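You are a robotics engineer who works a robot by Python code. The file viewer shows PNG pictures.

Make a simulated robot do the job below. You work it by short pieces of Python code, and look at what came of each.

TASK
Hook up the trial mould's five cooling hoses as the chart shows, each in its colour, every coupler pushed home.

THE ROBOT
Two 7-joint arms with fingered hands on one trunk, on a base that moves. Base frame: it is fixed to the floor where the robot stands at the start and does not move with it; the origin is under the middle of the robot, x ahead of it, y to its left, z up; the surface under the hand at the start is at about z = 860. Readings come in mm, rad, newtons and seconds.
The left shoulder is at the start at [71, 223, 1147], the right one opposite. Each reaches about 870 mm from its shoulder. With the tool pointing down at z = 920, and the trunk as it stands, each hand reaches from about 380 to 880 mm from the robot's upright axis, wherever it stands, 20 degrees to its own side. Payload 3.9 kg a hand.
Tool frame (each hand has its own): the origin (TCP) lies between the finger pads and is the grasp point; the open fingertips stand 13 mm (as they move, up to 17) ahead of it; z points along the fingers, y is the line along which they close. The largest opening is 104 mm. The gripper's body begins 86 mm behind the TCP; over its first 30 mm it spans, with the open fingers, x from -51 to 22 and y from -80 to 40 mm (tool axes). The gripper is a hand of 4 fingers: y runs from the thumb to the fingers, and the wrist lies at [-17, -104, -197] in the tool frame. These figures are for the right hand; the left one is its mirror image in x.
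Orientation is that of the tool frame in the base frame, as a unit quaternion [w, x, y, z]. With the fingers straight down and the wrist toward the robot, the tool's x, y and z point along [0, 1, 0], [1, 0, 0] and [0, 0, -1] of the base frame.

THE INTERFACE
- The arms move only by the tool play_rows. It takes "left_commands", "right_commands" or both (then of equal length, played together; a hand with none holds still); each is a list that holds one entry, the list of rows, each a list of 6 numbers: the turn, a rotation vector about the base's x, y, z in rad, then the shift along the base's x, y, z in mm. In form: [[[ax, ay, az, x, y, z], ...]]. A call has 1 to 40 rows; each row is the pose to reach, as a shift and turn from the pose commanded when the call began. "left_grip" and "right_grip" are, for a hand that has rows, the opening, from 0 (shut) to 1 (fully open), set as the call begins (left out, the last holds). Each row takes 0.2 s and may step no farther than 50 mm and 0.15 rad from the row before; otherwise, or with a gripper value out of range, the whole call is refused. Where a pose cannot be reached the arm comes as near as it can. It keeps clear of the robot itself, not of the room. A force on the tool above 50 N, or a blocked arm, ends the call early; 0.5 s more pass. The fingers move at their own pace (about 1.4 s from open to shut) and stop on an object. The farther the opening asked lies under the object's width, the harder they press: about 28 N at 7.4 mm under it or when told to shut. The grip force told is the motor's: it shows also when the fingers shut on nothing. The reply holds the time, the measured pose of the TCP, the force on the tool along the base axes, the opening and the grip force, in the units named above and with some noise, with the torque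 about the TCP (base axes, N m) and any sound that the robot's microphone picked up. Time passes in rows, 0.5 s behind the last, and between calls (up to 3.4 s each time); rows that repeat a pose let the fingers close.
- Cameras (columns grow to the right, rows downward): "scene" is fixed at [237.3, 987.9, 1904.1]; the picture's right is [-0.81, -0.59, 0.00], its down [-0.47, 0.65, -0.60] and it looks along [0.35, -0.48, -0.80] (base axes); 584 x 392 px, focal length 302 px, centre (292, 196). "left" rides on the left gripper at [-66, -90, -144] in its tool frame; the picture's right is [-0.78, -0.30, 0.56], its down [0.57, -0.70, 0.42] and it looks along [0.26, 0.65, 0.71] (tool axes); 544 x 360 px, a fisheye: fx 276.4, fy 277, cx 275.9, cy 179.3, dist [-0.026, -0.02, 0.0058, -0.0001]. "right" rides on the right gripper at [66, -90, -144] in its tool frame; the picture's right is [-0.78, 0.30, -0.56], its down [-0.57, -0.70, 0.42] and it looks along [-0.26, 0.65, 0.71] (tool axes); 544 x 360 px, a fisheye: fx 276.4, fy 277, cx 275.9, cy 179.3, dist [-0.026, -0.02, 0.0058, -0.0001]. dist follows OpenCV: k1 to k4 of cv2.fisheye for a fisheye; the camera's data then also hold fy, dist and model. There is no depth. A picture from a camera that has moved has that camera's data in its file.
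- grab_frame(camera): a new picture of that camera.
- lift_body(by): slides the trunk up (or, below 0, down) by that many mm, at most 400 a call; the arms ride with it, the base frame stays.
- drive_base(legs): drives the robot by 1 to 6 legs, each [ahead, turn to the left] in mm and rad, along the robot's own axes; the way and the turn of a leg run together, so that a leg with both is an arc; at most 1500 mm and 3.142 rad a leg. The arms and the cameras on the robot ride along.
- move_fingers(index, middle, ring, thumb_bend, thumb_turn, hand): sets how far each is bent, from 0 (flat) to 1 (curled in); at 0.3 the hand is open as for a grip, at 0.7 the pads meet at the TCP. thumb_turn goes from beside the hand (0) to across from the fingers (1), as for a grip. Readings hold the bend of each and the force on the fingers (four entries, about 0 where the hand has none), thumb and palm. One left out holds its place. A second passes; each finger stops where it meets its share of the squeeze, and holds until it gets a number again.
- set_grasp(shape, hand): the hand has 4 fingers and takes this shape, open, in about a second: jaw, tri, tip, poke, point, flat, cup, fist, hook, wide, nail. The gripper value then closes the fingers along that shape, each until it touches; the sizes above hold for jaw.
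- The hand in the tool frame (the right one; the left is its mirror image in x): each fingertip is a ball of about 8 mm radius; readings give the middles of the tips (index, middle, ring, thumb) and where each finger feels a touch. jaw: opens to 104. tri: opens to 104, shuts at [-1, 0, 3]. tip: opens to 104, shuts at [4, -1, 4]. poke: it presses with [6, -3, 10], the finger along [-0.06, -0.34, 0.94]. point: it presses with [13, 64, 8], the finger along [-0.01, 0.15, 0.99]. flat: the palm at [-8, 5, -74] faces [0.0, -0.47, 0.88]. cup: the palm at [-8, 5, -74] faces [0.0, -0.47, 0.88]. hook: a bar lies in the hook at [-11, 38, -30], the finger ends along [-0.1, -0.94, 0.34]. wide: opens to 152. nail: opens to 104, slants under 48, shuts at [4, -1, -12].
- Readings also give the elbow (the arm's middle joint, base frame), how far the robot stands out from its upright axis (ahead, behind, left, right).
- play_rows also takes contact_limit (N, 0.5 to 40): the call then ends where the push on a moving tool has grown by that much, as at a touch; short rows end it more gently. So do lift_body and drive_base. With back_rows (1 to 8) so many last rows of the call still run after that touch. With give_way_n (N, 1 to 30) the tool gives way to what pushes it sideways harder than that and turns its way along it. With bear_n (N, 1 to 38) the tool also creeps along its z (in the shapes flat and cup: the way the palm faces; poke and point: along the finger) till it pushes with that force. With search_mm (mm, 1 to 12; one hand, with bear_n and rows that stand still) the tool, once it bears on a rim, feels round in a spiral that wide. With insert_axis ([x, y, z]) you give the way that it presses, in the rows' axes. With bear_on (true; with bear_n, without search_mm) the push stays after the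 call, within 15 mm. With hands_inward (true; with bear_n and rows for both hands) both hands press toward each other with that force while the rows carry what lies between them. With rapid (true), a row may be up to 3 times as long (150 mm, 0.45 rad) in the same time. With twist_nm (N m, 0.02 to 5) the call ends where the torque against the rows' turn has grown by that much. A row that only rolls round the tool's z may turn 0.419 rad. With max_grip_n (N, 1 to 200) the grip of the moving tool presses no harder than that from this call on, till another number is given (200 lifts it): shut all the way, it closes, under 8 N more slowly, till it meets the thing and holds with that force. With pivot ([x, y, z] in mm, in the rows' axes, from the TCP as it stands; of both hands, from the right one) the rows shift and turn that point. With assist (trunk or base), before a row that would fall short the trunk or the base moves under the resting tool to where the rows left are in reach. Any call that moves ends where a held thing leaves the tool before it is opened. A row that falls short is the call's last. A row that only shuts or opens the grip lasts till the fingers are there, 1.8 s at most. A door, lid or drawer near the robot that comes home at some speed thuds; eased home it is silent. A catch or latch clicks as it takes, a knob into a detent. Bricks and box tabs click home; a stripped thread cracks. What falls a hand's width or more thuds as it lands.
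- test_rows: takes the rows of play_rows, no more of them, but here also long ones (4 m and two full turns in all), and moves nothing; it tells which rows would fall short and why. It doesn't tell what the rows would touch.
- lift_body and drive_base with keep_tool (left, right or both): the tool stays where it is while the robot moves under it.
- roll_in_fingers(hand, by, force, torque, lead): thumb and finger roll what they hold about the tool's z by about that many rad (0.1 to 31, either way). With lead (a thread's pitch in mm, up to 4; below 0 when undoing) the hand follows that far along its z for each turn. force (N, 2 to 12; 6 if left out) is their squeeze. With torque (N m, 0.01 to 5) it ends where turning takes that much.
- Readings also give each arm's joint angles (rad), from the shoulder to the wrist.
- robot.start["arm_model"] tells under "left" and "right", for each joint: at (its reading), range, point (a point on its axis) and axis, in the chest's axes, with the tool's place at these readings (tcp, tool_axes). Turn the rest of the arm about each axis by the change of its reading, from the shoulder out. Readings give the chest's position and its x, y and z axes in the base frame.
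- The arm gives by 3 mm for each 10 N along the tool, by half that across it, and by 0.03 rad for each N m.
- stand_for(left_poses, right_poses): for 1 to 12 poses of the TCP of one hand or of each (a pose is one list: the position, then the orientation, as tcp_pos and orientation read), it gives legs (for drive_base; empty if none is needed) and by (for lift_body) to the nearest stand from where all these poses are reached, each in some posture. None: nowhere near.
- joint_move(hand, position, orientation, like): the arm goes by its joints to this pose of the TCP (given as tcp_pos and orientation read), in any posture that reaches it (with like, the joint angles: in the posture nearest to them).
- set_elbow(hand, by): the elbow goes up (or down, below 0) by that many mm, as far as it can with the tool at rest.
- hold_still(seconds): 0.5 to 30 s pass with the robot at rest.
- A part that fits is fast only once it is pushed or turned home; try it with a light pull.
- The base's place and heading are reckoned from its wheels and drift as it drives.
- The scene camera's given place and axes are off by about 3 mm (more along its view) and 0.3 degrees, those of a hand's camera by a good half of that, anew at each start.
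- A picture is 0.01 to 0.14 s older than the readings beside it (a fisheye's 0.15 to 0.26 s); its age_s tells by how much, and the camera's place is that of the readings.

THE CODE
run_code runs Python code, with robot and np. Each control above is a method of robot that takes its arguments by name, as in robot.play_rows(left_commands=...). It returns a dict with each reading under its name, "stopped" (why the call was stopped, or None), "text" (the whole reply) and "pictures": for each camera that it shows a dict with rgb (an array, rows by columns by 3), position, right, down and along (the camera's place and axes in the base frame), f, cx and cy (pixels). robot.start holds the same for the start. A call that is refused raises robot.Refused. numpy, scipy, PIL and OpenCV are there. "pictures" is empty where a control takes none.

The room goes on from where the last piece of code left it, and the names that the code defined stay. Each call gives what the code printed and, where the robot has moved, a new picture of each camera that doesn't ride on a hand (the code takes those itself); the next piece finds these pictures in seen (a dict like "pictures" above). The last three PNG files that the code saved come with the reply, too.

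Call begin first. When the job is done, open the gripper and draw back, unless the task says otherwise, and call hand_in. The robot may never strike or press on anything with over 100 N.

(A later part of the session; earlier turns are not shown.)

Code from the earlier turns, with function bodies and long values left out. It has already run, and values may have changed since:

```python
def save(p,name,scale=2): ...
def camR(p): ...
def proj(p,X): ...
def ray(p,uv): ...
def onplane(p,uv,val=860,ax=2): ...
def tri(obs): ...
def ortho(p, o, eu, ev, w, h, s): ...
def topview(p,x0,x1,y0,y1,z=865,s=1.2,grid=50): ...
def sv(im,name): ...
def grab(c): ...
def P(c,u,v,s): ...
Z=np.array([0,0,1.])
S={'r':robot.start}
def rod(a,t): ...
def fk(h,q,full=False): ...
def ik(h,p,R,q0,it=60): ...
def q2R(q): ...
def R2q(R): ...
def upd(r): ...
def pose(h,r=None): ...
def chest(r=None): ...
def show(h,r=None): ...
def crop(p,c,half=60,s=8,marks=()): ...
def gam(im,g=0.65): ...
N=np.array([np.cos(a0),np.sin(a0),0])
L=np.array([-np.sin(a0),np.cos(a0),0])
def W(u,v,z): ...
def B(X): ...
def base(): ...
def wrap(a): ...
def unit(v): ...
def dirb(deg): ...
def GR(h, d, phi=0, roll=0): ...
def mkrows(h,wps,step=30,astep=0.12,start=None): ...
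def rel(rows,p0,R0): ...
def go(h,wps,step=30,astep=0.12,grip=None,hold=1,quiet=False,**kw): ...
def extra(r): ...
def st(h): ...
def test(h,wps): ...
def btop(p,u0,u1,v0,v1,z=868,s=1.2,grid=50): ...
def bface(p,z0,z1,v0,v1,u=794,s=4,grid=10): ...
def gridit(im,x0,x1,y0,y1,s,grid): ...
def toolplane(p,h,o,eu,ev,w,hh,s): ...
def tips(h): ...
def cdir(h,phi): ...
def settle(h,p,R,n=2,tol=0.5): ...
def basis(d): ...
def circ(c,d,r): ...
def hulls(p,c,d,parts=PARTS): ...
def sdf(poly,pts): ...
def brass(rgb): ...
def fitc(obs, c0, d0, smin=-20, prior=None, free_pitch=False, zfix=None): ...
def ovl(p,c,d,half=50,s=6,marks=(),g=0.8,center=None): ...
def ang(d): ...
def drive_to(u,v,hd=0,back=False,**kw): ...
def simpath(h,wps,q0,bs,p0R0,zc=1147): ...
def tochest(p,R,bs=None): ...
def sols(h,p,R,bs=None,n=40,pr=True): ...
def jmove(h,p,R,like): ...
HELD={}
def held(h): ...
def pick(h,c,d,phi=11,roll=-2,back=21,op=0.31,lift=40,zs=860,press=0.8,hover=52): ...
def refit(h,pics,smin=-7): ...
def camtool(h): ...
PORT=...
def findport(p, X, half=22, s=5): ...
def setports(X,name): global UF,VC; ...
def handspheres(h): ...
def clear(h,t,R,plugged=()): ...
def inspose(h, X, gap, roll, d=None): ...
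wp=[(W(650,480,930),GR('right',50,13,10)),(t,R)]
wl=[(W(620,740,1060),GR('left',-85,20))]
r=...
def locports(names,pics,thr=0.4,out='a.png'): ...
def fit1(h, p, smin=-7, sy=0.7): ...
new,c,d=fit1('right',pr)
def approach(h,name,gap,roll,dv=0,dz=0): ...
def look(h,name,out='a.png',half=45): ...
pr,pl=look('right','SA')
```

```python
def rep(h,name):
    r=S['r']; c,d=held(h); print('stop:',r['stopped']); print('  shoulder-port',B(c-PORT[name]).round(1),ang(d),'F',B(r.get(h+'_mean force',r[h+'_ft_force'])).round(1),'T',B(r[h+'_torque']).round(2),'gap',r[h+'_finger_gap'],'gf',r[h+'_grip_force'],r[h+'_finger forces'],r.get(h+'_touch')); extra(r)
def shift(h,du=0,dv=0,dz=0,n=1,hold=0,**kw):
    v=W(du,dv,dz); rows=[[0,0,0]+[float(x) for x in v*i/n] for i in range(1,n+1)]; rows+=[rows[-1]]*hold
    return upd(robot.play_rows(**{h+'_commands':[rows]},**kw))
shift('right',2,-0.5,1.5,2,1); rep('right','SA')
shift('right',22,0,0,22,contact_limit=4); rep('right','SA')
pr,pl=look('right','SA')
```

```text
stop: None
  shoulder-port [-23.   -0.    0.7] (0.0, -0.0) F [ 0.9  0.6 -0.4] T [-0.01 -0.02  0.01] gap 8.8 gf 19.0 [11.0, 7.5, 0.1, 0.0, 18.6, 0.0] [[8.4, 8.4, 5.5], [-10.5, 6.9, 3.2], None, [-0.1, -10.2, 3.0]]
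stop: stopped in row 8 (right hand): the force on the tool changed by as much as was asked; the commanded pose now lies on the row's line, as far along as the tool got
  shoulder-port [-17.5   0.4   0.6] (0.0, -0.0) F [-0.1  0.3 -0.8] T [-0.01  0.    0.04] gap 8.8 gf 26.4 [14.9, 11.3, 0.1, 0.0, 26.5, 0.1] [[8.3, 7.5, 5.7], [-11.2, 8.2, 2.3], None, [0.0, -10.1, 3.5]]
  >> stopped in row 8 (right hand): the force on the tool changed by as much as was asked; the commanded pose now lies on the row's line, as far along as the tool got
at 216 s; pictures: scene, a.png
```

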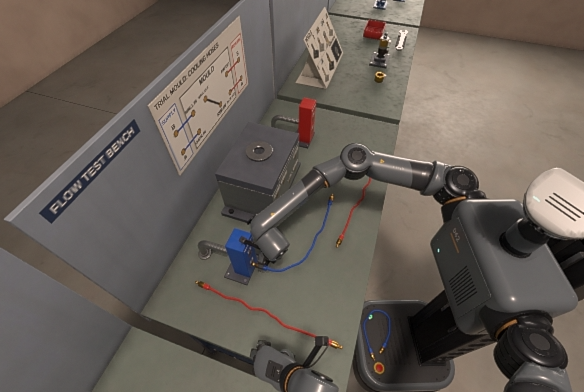

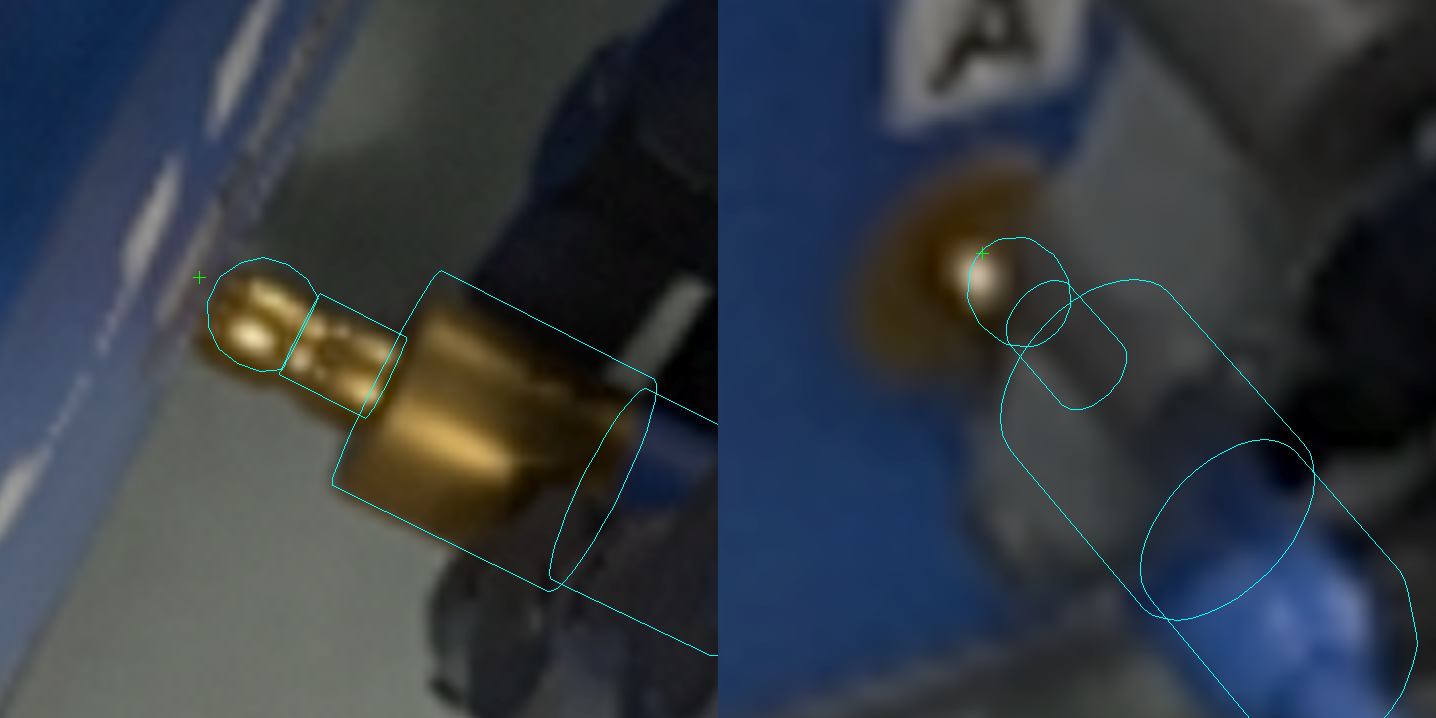

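```python
r=upd(robot.play_rows(right_commands=[[[0]*6]*10],bear_n=14,search_mm=4,insert_axis=[float(x) for x in N])); rep('right','SA')
pr,pl=look('right','SA')
```

```text
stop: stopped in row 10 (right hand): it sank and bears again, or is held from two sides; the commanded pose is now the measured one
  shoulder-port [-4.9 -1.2 -1.8] (-0.5, -3.5) F [-5.2 -0.6 -0.8] T [ 0.03 -0.02  0.02] gap 8.1 gf 27.7 [16.0, 11.0, 0.0, 0.1, 26.2, 0.0] [[8.4, 7.4, 5.2], [-11.2, 7.8, 3.4], None, [0.6, -9.6, 4.0]]
  >> the right tool went since the first touch: [11.6, 1.7, -1.2]
  >> stopped in row 10 (right hand): it sank and bears again, or is held from two sides; the commanded pose is now the measured one
at 221 s; pictures: scene, a.png
```

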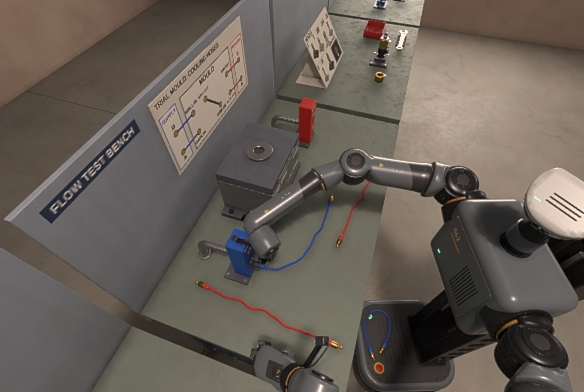

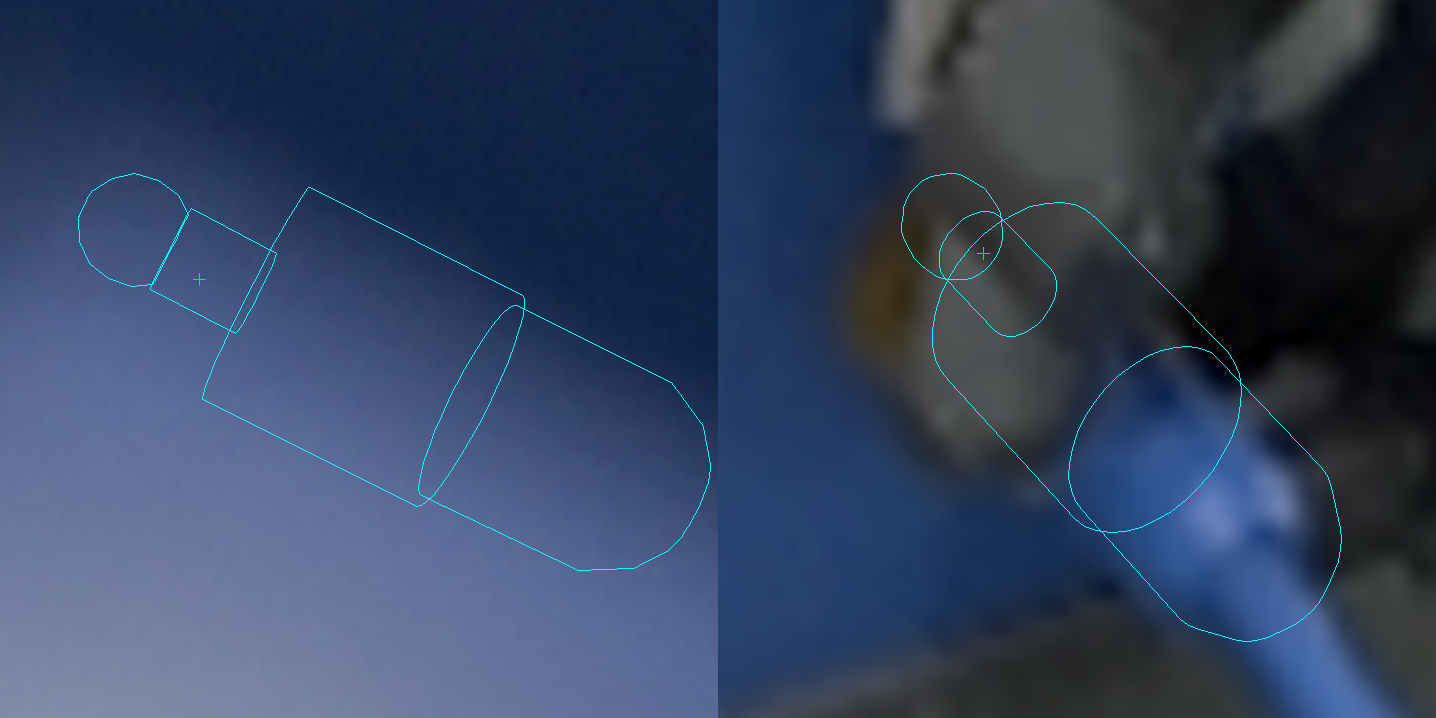

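```python
def nudge(h,du=0,dv=0,dz=0,pitch=0,yaw=0,n=2,hold=1,**kw):
    # pitch>0 lifts the nose; turns about the coupler's shoulder
    c,d=held(h); t,R=pose(h); rv=-L*np.radians(pitch)+Z*np.radians(yaw); v=W(du,dv,dz)
    rows=[[float(x) for x in np.r_[rv*i/n,v*i/n]] for i in range(1,n+1)]; rows+=[rows[-1]]*hold
    return upd(robot.play_rows(**{h+'_commands':[rows]},pivot=[float(x) for x in c-t],**kw))
nudge('right',0,0,0,3.5,0.5,n=3,hold=2); rep('right','SA')
for i in range(3):
    nudge('right',2.5,0,0,0.6,n=2,hold=2); rep('right','SA')
pr,pl=look('right','SA')
```

```text
stop: None
  shoulder-port [-4.3 -1.7 -2.1] (-0.1, -0.0) F [-5.7  0.3  1.6] T [-0.01 -0.01  0.03] gap 8.0 gf 27.7 [15.9, 10.6, 0.1, 0.1, 26.8, 0.1] [[8.0, 7.9, 4.5], [-10.6, 7.2, 2.4], None, [0.0, -10.4, 4.6]]
stop: None
  shoulder-port [-4.1 -1.6 -2.1] (0.3, 0.2) F [-8.8 -0.8  1. ] T [0.03 0.05 0.  ] gap 8.0 gf 28.3 [16.1, 10.7, 0.1, 0.0, 27.0, 0.0] [[7.4, 8.0, 4.3], [-11.3, 7.5, 3.7], None, [-0.3, -10.3, 4.1]]
stop: None
  shoulder-port [-3.6 -2.2 -1. ] (0.1, 0.5) F [-12.7  -1.5   1.7] T [0.02 0.06 0.  ] gap 8.0 gf 28.2 [16.5, 11.3, 0.0, 0.0, 27.2, 0.0] [[7.9, 8.1, 5.6], [-10.9, 7.0, 2.2], None, [-0.3, -10.1, 3.3]]
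stop: None
  shoulder-port [-3.1 -2.1 -0.8] (0.2, 1.2) F [-17.6  -2.3   0.7] T [ 0.    0.07 -0.03] gap 8.0 gf 27.7 [17.0, 11.5, 0.0, 0.0, 27.2, 0.0] [[8.0, 8.3, 5.2], [-10.7, 6.8, 2.9], None, [-0.7, -10.1, 3.6]]
at 225 s; pictures: scene, a.png
```

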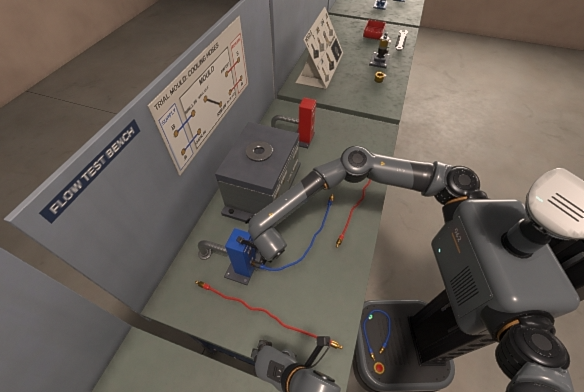

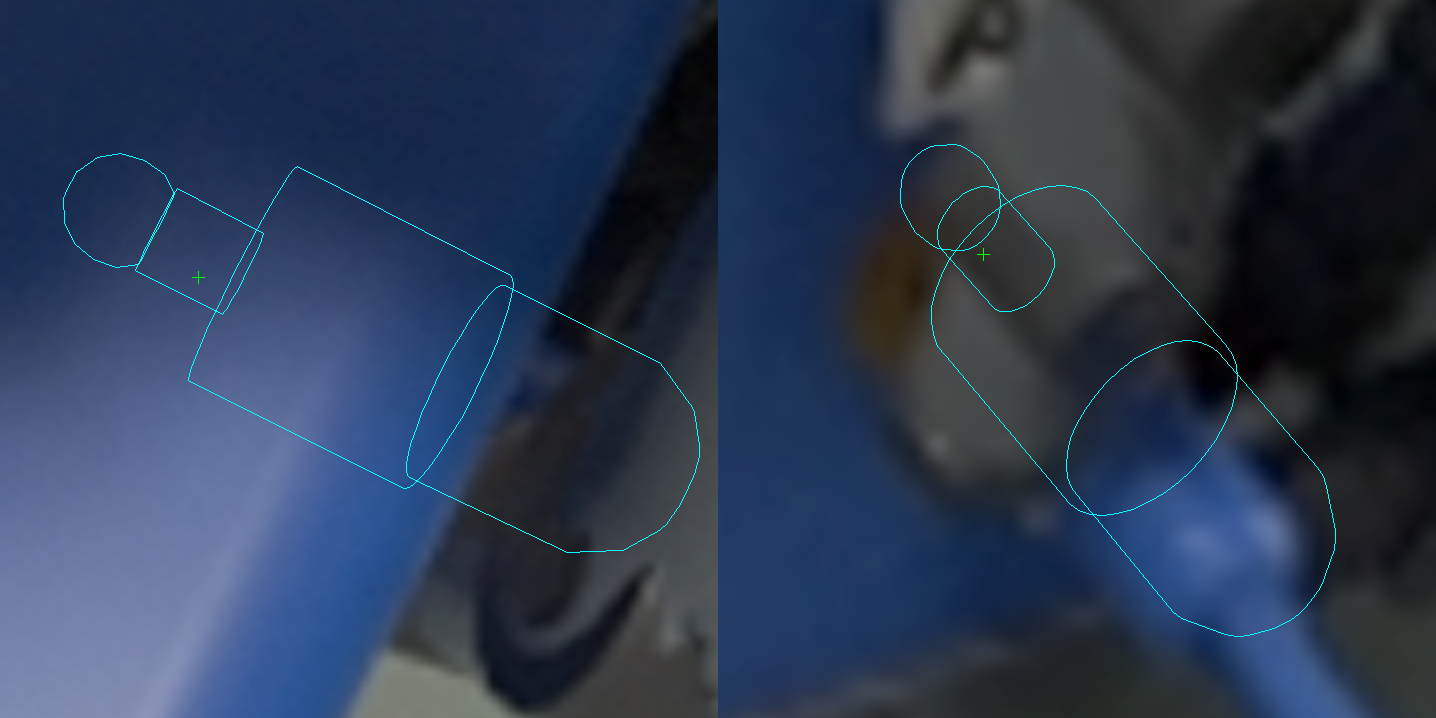

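```python
for i in range(4):
    r=nudge('right',2.2,0.2,0,0.1,n=2,hold=2); rep('right','SA')
    if 'heard' in r['text'] or B(r['right_mean force'])[0]<-29: break
pr,pl=look('right','SA')
```

```text
stop: None
  shoulder-port [ 0.3 -0.9 -1.7] (0.1, 1.3) F [-13.4  -1.3   1.3] T [ 0.02  0.11 -0.07] gap 9.0 gf 27.8 [16.7, 12.8, 0.0, 0.1, 29.0, 0.1] [[8.0, 7.9, 5.1], [-11.5, 8.0, 2.8], None, [-1.9, -10.0, 2.8]]
  >> heard: snap
at 226 s; pictures: scene, a.png
```

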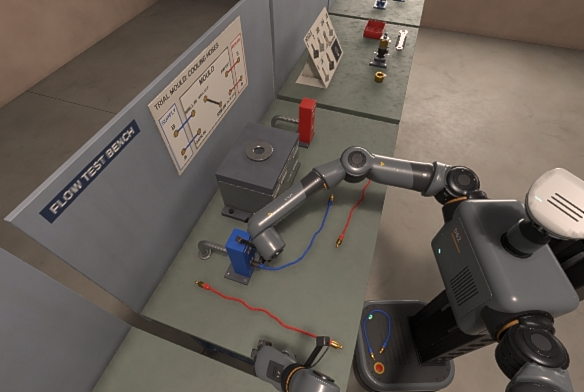

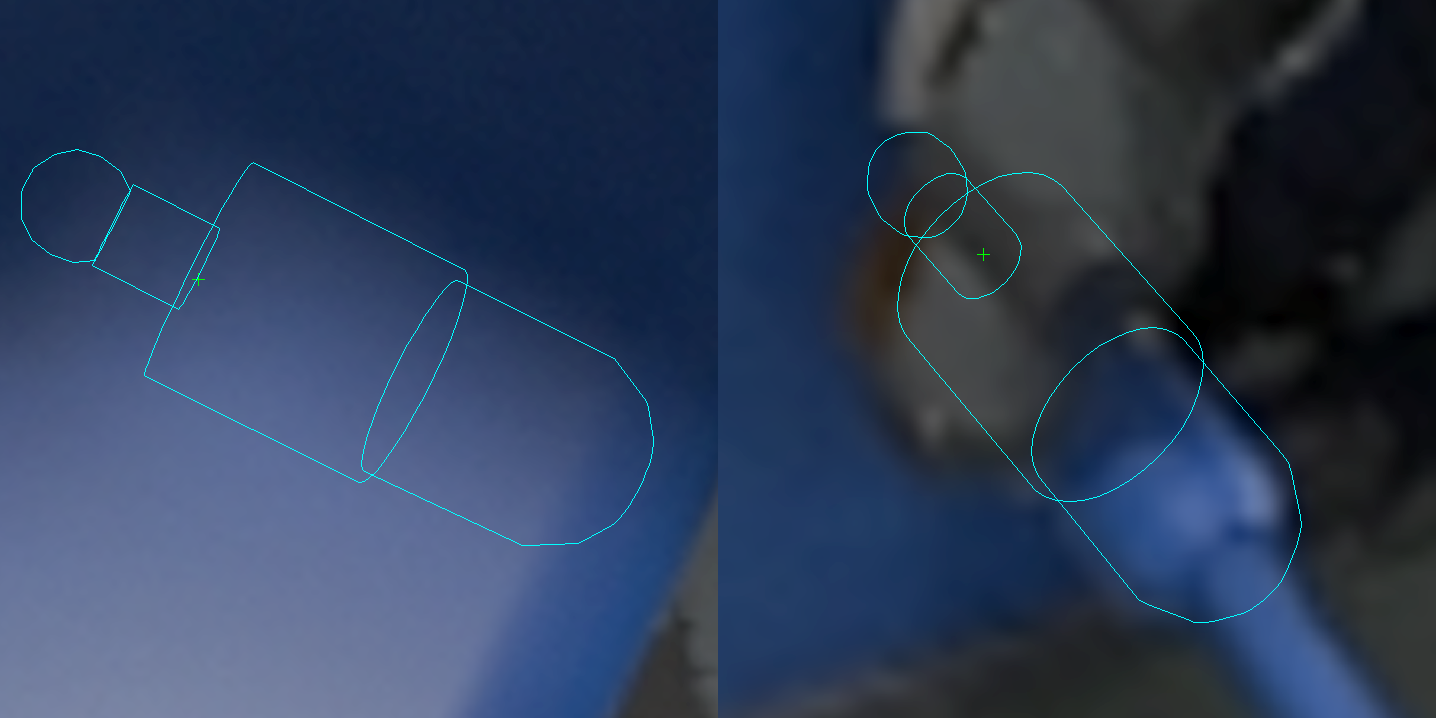

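```python
def tug(h,name,Fmax=4):
    for i in range(8):
        F=B(S['r'].get(h+'_mean force',S['r'][h+'_ft_force']))
        if F[0]>Fmax-1: break
        r=nudge(h,-min(5,max(1,(Fmax-F[0])*0.42)),0,0,-0.12*min(Fmax-F[0],10)*0.5,n=2,hold=2); rep(h,name)
        if B(held(h)[0]-PORT[name])[0]<-5: print('CAME OUT'); return False
    return True
tug('right','SA')
```

```text
stop: None
  shoulder-port [-0.  -1.  -1.8] (0.0, 1.1) F [-7.8 -0.4  1.5] T [-0.   -0.01 -0.08] gap 9.0 gf 28.1 [16.1, 12.6, 0.0, 0.0, 29.0, 0.0] [[7.6, 8.0, 5.6], [-10.8, 7.3, 3.6], None, [-1.9, -9.9, 3.9]]
stop: None
  shoulder-port [-0.6 -1.2 -0.4] (-0.3, 0.8) F [2.7 1.4 2.4] T [-0.01 -0.04 -0.01] gap 8.4 gf 28.4 [14.8, 10.9, 0.1, 0.0, 28.0, 0.1] [[7.8, 8.5, 5.6], [-10.6, 8.5, 2.7], None, [-0.2, -10.0, 4.0]]
stop: None
  shoulder-port [-0.7 -1.3 -0.3] (-0.4, 0.9) F [5.1 2.6 1.9] T [-0.02 -0.08  0.03] gap 8.3 gf 28.1 [14.3, 10.7, 0.1, 0.0, 27.7, 0.0] [[7.9, 8.3, 5.1], [-11.3, 6.8, 3.5], None, [-0.5, -10.5, 3.7]]
at 229 s; pictures: scene
```

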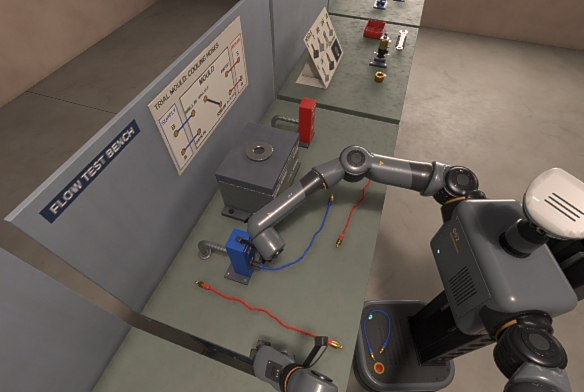

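```python
def release(h,op=0.42,up=45,back=50):
    F=B(S['r'].get(h+'_mean force',S['r'][h+'_ft_force']))
    nudge(h,F[0]*0.42,F[1]*0.3,F[2]*0.3,n=1,hold=1)
    r=upd(robot.play_rows(**{h+'_commands':[[[0]*6]*4],h+'_grip':op})); t,R=pose(h); zt=R[:,2]; zp=unit(zt-(zt@N)*N)
    go(h,[(t-zp*up*0.6-6*N,None),(t-zp*up-back*N,None)],step=6,contact_limit=5,hold=2)
release('right')
pr=grab('right');pl=grab('left'); X=PORT['SA']
sv(np.hstack([ovl(pr,X,N,45,8),ovl(pl,X,N,30,12)]),'a.png'); save(pr,'b.png'); sv(btop(grab('scene'),380,900,-300,760,868,1.2),'c.png')
```

```text
right t 235.3 uvz [732.6 466.2 963.5] F [-0.  -0.4  0.4] gap 43.2 gf 0.1 ff [0.0, 0.1, 0.0, 0.0, 0.0, 0.1] q [ 1.59  0.86 -1.61  1.35 -1.61  1.47 -0.3 ] elb [ 548.  175. 1265.]
at 235 s; pictures: scene, a.png, b.png, c.png
```

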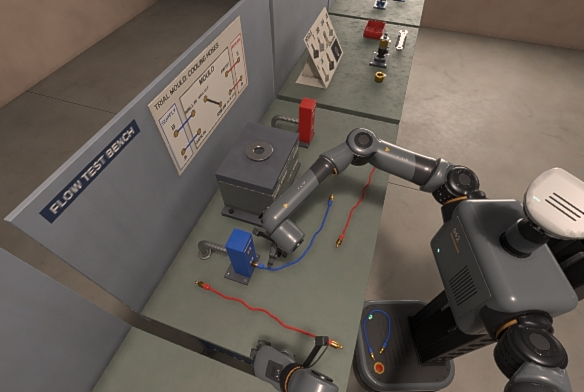

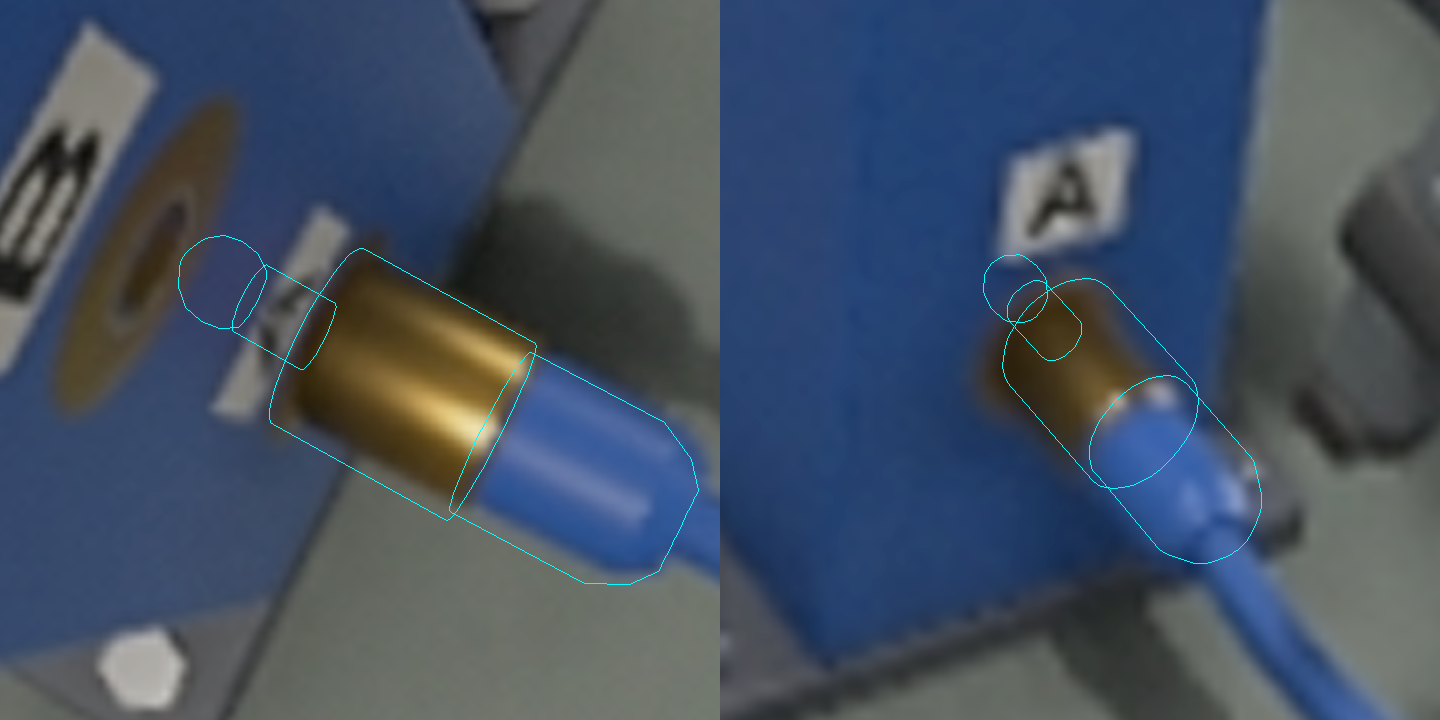

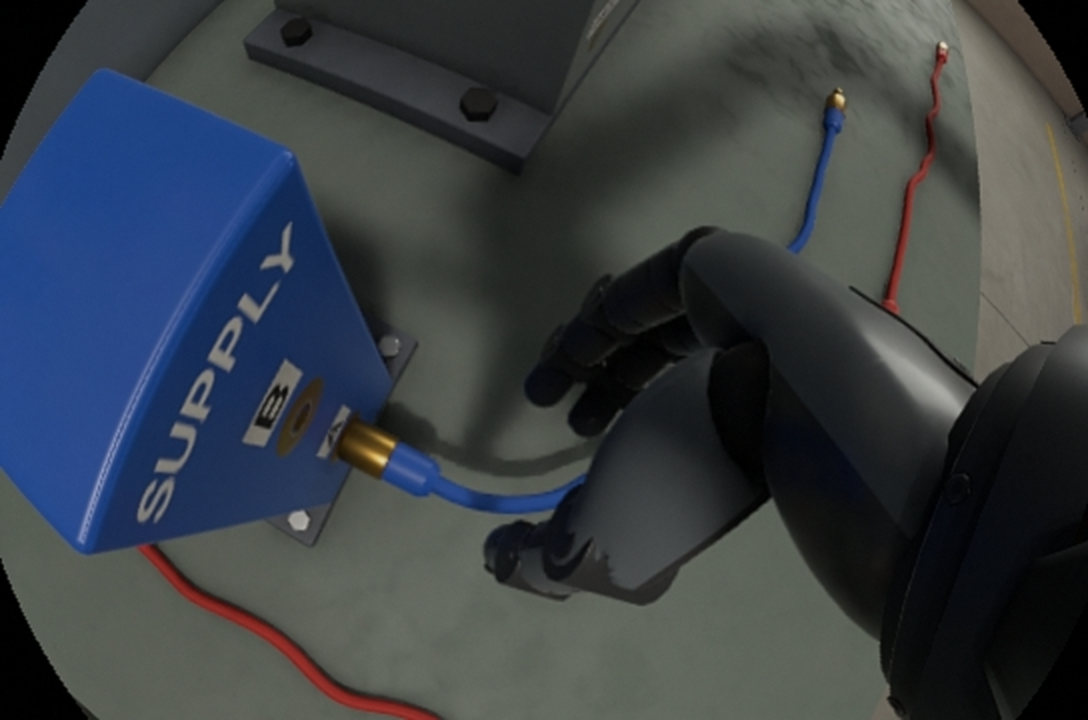

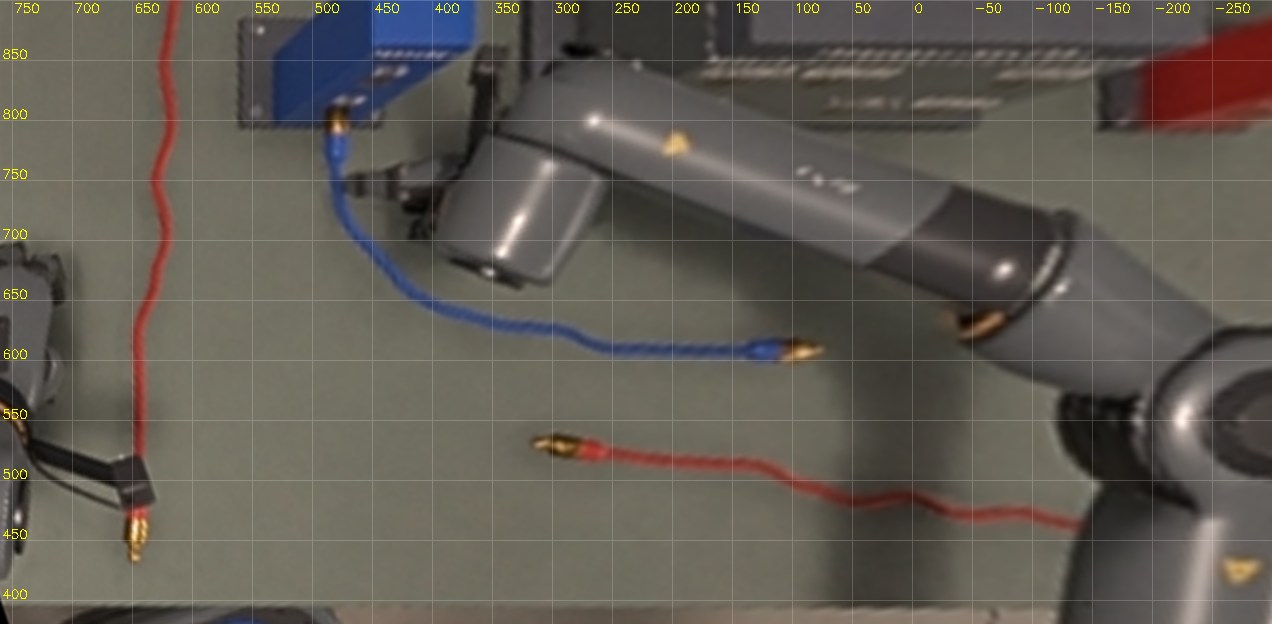

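```python
h='right'
r=go(h,[(W(660,400,1030),GR(h,0,11,10))],step=20)
r=upd(robot.lift_body(by=80)); st(h)
wp=[(W(600,220,1040),GR(h,-45,11,0)),(W(600,110,1000),GR(h,-90,11,0)),(W(612,110,935),GR(h,-90,11,-2))]
simpath(h,wp+[(W(615,101,875),GR(h,-90,11,-2)),(W(680,200,930),GR(h,-30,11,0)),(W(785,233,925),GR(h,0,11,0))],S['r']['right_joint angles'],(100,374,20),pose(h),S['r']['chest position'][2])
print(clear(h,W(615,101,875),GR(h,-90,11,-2)))
if 'every row' in test(h,wp)['text']:
    r=go(h,wp,step=20,grip=0.31,hold=3)
    p=grab(h); c,d,e=fitc([p],W(615,82,870),dirb(-90),-12,zfix=870.5); print(B(c),ang(d),e); sv(ovl(p,c,d,50,6),'a.png'); save(p,'b.png')
```

```text
right t 236.9 uvz [ 658.9  401.7 1030.7] F [-0.9 -0.5 -0.2] gap 43.2 gf 0.1 ff [0.0, 0.0, 0.1, 0.0, 0.0, 0.0] q [ 1.74  1.01 -1.62  1.64 -1.56  1.78 -0.23] elb [ 535.  144. 1309.]
right t 238.4 uvz [ 662.2  400.8 1108.9] F [-0.1  0.4  1.1] gap 43.2 gf 0.2 ff [0.0, 0.0, 0.1, 0.0, 0.0, 0.0] q [ 1.75  1.01 -1.64  1.64 -1.54  1.77 -0.23] elb [ 533.  144. 1395.]
[ 600.  220. 1040.] err 0.0 margin 0.24 [ 1.67  1.32 -1.93  1.77 -1.35  1.77  0.29]
[ 600.  110. 1000.] err 0.0 margin 0.24 [ 1.28  1.56 -1.73  1.55 -1.16  1.72  0.54]
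[612. 110. 935.] err 0.0 margin 0.32 [ 1.14  1.4  -1.7   1.36 -1.18  1.66  0.48]
[615. 101. 875.] err 0.0 margin 0.39 [ 1.02  1.29 -1.67  1.22 -1.2   1.59  0.42]
[680. 200. 930.] err 0.0 margin 0.36 [ 1.38  1.14 -1.82  1.45 -1.64  1.63 -0.05]
[785. 233. 925.] err 0.0 margin 0.42 [ 1.4   0.99 -1.8   1.21 -1.86  1.46 -0.56]
{'wrist': (9, 'mould')}
every row is in reach
right fingertips at the last pose, as now bent (base frame): [[523.0, 269.0, 936.0], [517.0, 288.0, 932.0], [545.0, 328.0, 984.0], [578.0, 297.0, 932.0]]
right t 243.5 uvz [609.2 111.1 936.8] F [0.1 0.3 0. ] gap 31.6 gf 0.0 ff [0.0, 0.1, 0.0, 0.1, 0.0, 0.1] q [ 1.25  1.41 -1.86  1.4  -1.12  1.61  0.47] elb [ 482.   10. 1315.]
[614.714  87.75  870.5  ] (-90.6, 0.0) 0.09759604122024912
at 244 s; pictures: scene, a.png, b.png
```

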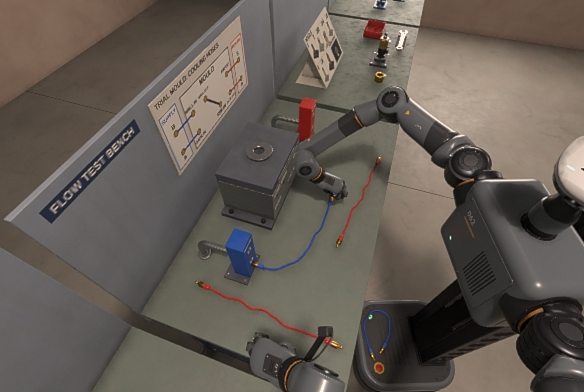

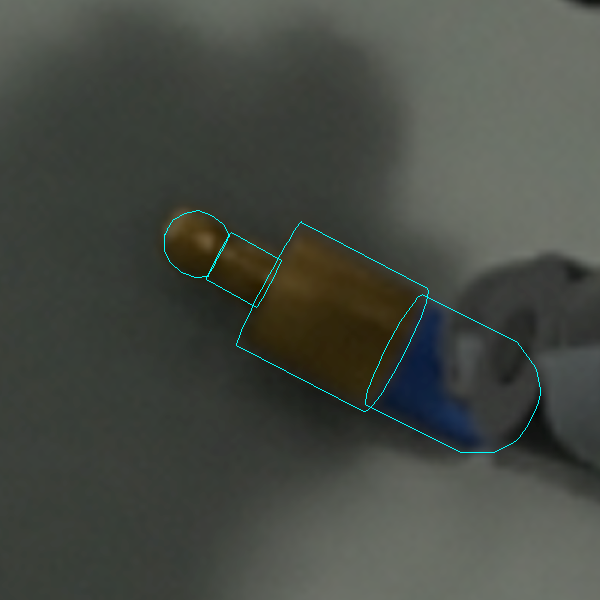

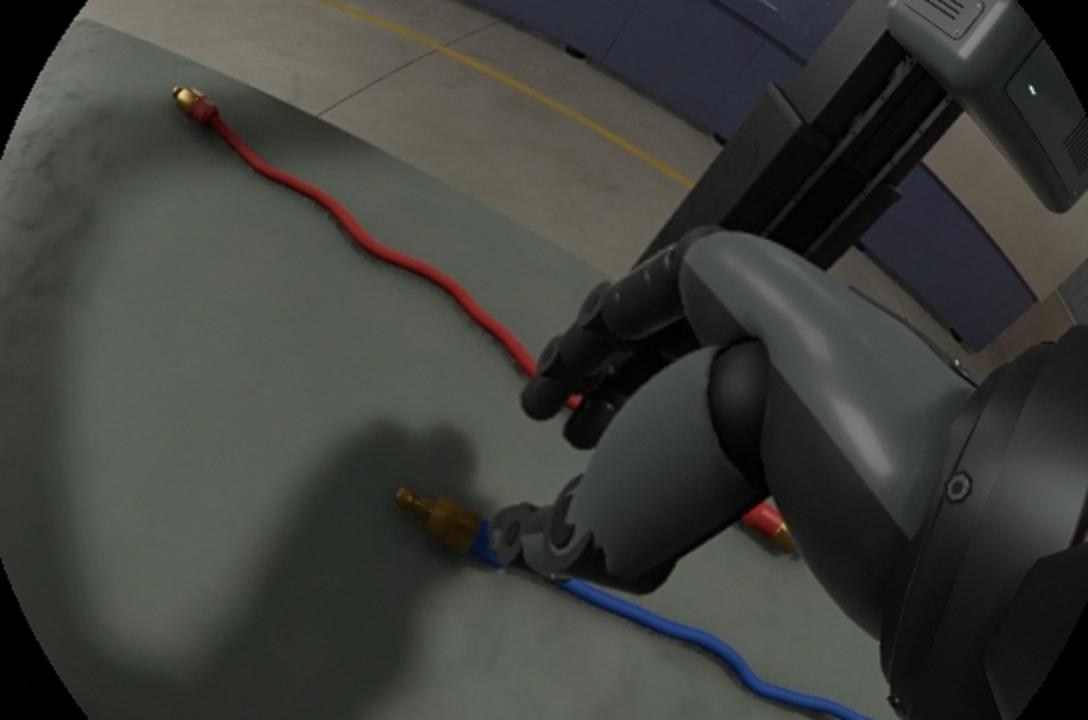

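```python
def pick(h,c,d,phi=11,roll=-2,back=21.5,op=0.31,lift=40,zs=860,press=0.8,hover=52):
    t=c-(back+6)*d; t[2]=zs+hover
    r=go(h,(t,GR(h,d,phi,roll)),step=8,grip=op,hold=4,quiet=True,contact_limit=6)
    if r['stopped']: return None
    p=grab(h); c,d,e=fitc([p],c,d,-10,zfix=zs+10.5); print('fit',B(c),ang(d),round(e,3)); i1=ovl(p,c,d,45,6)
    if e>0.2: sv(i1,'a.png'); print('bad fit'); return None
    R=GR(h,d,phi,roll); t=c-back*d; t[2]=zs+24
    r=go(h,(t,R),step=5,hold=1,quiet=True,contact_limit=4)
    if r['stopped']: return None
    settle(h,t,R,2,0.8)
    t2=t.copy(); t2[2]=zs+10
    r=go(h,(t2,R),step=2,contact_limit=1.5,hold=0,quiet=True)
    print(tips(h)[[0,1,3]].round(1).tolist(),B(pose(h)[0]-t2).round(1))
    if pose(h)[0][2]>zs+18: sv(np.hstack([i1,ovl(grab(h),c,d,45,6)]),'a.png'); print('touch too high'); return None
    r=upd(robot.play_rows(**{h+'_commands':[[[0,0,0,0,0,-press]]*6],h+'_grip':0})); st(h); extra(r); print(r.get(h+'_touch'))
    p=grab(h); c,d,e=fitc([p],c,d,-7,zfix=zs+10.5); i2=ovl(p,c,d,45,6); t,R=pose(h)
    HELD[h]=(R.T@(c-t),R.T@d); print('held',HELD[h],round(e,3))
    r=go(h,(t+lift*Z,None),step=8,hold=2); print(r.get(h+'_touch'))
    p=grab(h); HELD[h],c,d=fit1(h,p); i3=ovl(p,c,d,45,6)
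    sv(np.hstack([i1,i2,i3]),'a.png'); return True
pick('right',c,d,roll=-1)
```

```text
fit [614.45   88.042 870.5  ] (-90.4, 0.0) 0.101
!! stopped in row 7 (right hand): the force on the tool changed by as much as was asked; the commanded pose now lies on the row's line, as far along as the tool got err 4.4 0.4 left rows 0
  >> stopped in row 7 (right hand): the force on the tool changed by as much as was asked; the commanded pose now lies on the row's line, as far along as the tool got
[[590.5, 100.2, 872.5], [589.9, 119.5, 869.2], [640.0, 108.5, 871.3]] [-0.3  0.2  4.4]
right t 252.1 uvz [614.7 109.8 874.8] F [ 0.3 -0.1  2.2] gap 9.7 gf 27.8 ff [14.3, 10.8, 0.0, 0.0, 25.6, 0.1] q [ 1.2   1.3  -1.93  1.28 -1.09  1.49  0.43] elb [ 500.   29. 1288.]
[[8.0, 8.4, 6.1], [-10.4, 7.7, 2.9], None, [-0.9, -8.3, 3.6]]
held (array([20.278,  2.762,  8.437]), array([0.98 , 0.031, 0.194])) 0.106
right t 253.6 uvz [614.1 109.8 914.1] F [-0.3 -0.2 -0.5] gap 9.6 gf 28.0 ff [13.7, 10.9, 0.0, 0.1, 25.1, 0.0] q [ 1.26  1.38 -1.91  1.37 -1.1   1.56  0.46] elb [ 483.   16. 1307.]
[[7.8, 9.0, 5.6], [-10.7, 7.8, 3.3], None, [-0.3, -8.4, 4.1]]
held (array([20.774,  2.091,  9.081]), array([0.981, 0.033, 0.193])) 0.115 world [611.927  87.709 909.22 ] (-92.0, 0.0)
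at 254 s; pictures: scene, a.png
```

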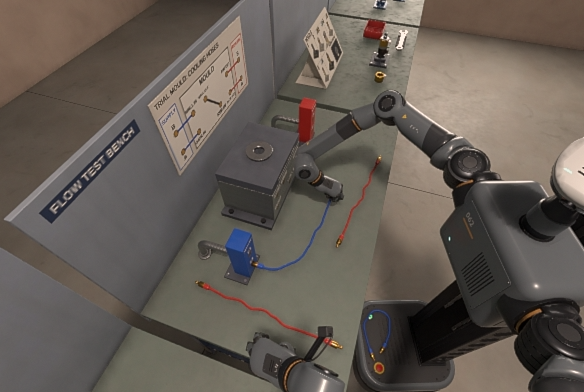

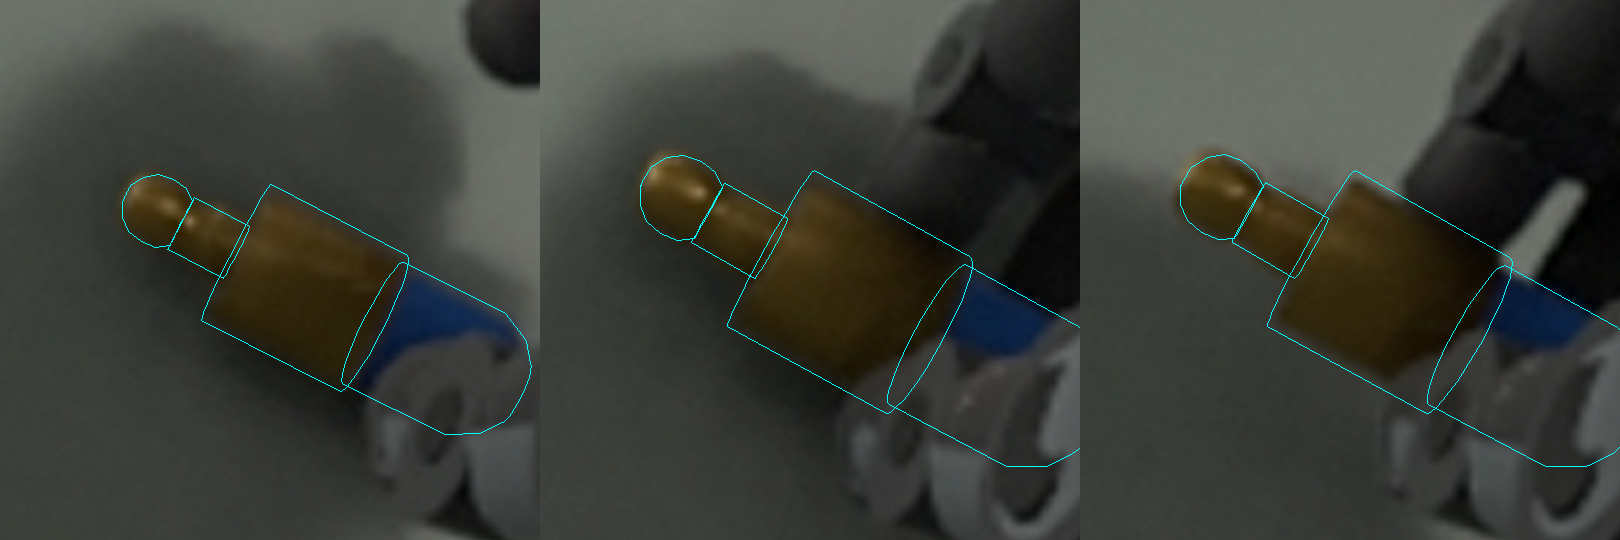

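```python
for roll in [-20,-10,0,10,20,30]:
    print(roll,clear('right',*inspose('right',PORT['GI'],-4,roll)))
t,R=inspose('right',PORT['GI'],95,-5)
r=go('right',[(W(615,140,935),GR('right',-65,11,0)),(W(650,200,930),GR('right',-30,11,0)),(t,R)],step=12,astep=0.08,hold=3); print(r.get('right_touch'))
wl=[(W(600,560,1060),GR('left',-100,20))]
if 'every row' in test('left',wl)['text']: r=go('left',wl,hold=3)
pr=grab('right');pl=grab('left'); res=locports(['GI','WI','WO'],[pr,pl]); save(pl,'b.png')
new,c,d=fit1('right',pr); sv(np.hstack([ovl(pr,c,d,45,6),ovl(pl,c,d,27,10)]),'c.png')
```

```text
-20 {'wrist': (25, 'sup'), 'index': (-1, 'mould'), 'mid': (18, 'mould'), 'thumb': (8, 'mould')}
-10 {'flange': (28, 'mould'), 'index': (-1, 'mould'), 'mid': (18, 'mould'), 'thumb': (8, 'mould')}
0 {'cam': (29, 'mould'), 'flange': (21, 'mould'), 'index': (-1, 'mould'), 'mid': (18, 'mould'), 'thumb': (8, 'mould')}
10 {'cam': (12, 'mould'), 'boom': (13, 'mould'), 'flange': (20, 'mould'), 'wrist': (22, 'mould'), 'index': (-1, 'mould'), 'mid': (18, 'mould'), 'thumb': (8, 'mould')}
20 {'cam': (9, 'mould'), 'boom': (12, 'mould'), 'flange': (20, 'mould'), 'wrist': (23, 'mould'), 'index': (-1, 'mould'), 'mid': (18, 'mould'), 'thumb': (8, 'mould')}
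30 {'cam': (12, 'mould'), 'boom': (14, 'mould'), 'flange': (20, 'mould'), 'wrist': (25, 'mould'), 'index': (-1, 'mould'), 'mid': (18, 'mould'), 'thumb': (8, 'mould')}
right t 258.7 uvz [687.9 235.7 925.2] F [ 0.5 -0.3 -0.4] gap 9.6 gf 27.7 ff [14.3, 10.5, 0.0, 0.1, 25.5, 0.0] q [ 1.54  1.07 -1.98  1.63 -1.85  1.55 -0.27] elb [ 538.  112. 1330.]
[[8.0, 8.8, 6.4], [-11.3, 6.3, 3.1], None, [0.6, -8.7, 4.5]]
every row is in reach
left fingertips at the last pose, as now bent (base frame): [[429.0, 706.0, 1059.0], [427.0, 725.0, 1052.0], [392.0, 759.0, 1100.0], [381.0, 709.0, 1057.0]]
left t 260.8 uvz [ 598.8  560.2 1060.3] F [0.1 0.1 0.1] gap 29.8 gf 0.1 ff [0.0, 0.0, 0.0, 0.0, 0.0, 0.0] q [ 1.58  1.14 -1.69  1.79 -1.35  0.5  -2.68] elb [ 252.  860. 1348.]
GI [805.  229.4 914.1] 0.63
GI [805.  234.  920.7] 0.44
   tri [799.582 238.437 925.627] [1.1 1.1]
WI [805.  229.6 990.9] 0.55
WI [805.  234.2 994.7] 0.33
WO [805.  155.4 991.9] 0.53
WO [ 805.   185.  1018.5] 0.0
held (array([21.784,  3.098,  8.834]), array([0.982, 0.037, 0.187])) 0.09 world [710.774 233.15  921.243] (-0.7, 0.6)
at 261 s; pictures: scene, a.png, b.png, c.png
```

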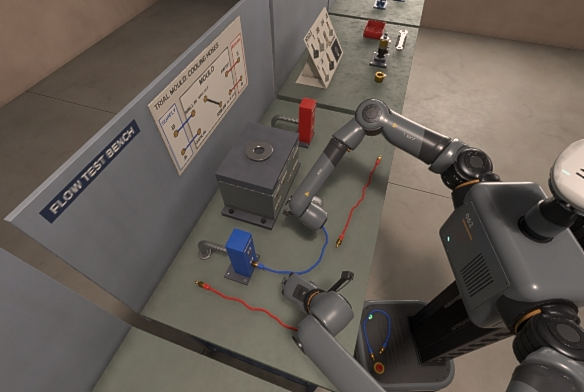

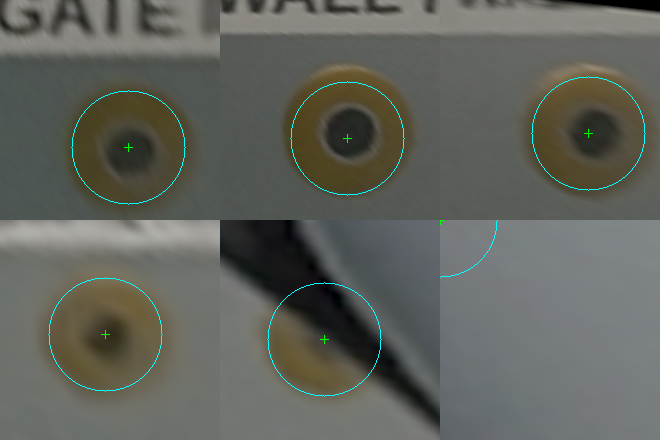

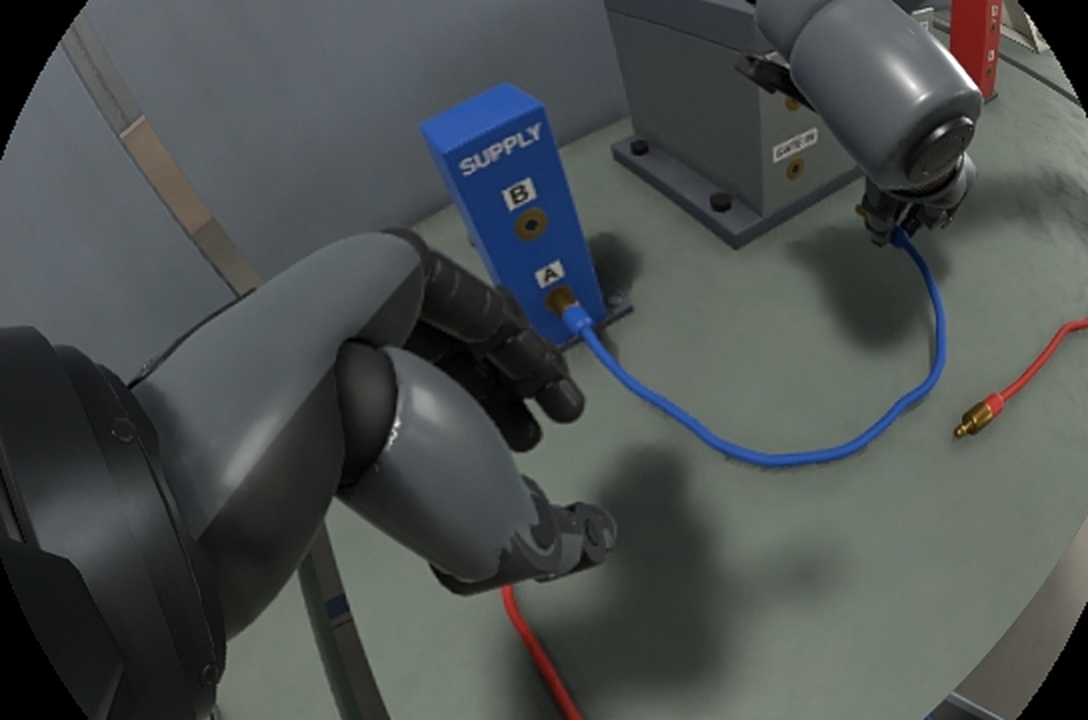

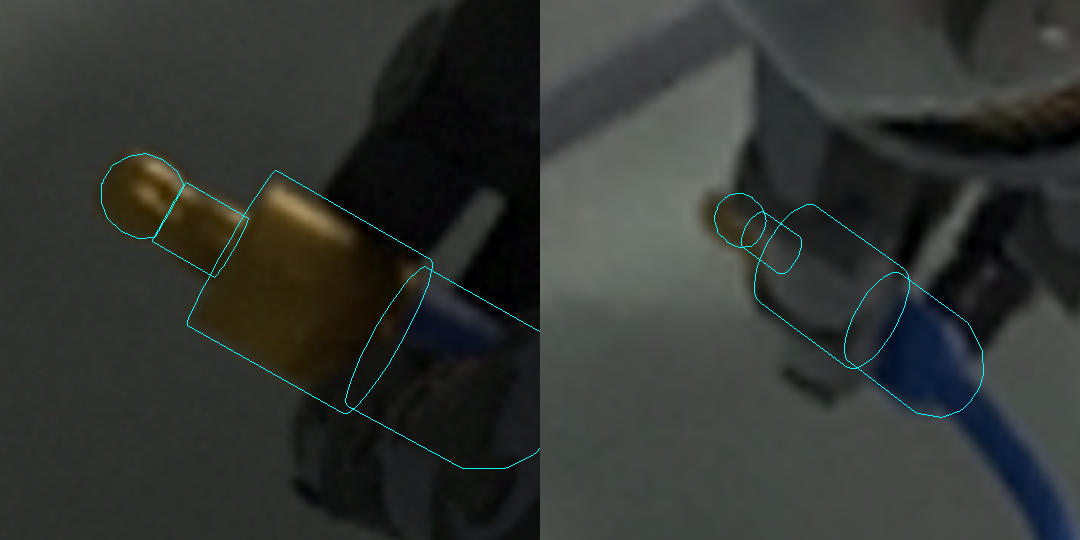

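```python
def loc1(p,names):
    out={};ims=[]
    for n in names:
        X=PORT[n]
        for it in range(2):
            uv,Y,sc,im=findport(p,X); X=onplane(p,uv,PORT[n][2])
        print(n,B(X).round(1),round(sc,2)); out[n]=X; ims.append(im)
    return out,np.hstack(ims)
o,im=loc1(pr,['GI','WI','WO']); sv(im,'b.png')
HELD['right']=new
setports(W(801,235,921.5),'GI')
approach('right','GI',24,-5,dz=0.5)
pr,pl=look('right','GI')
```

```text
GI [801.1 234.6 921.5] 0.77
WI [800.7 235.1 996.5] 0.84
WO [800.7 164.9 996.5] 0.71
right t 265.8 uvz [753.5 237.1 926.6] F [-0.8  0.2 -1.1] gap 8.8 gf 28.1 ff [14.0, 9.8, 0.0, 0.0, 24.7, 0.0] q [ 1.52  0.99 -1.95  1.37 -1.83  1.5  -0.47] elb [ 544.  132. 1317.]
shoulder-port [-24.367  -0.555   0.698] (0.1, 0.0)
at 266 s; pictures: scene, b.png, a.png
```

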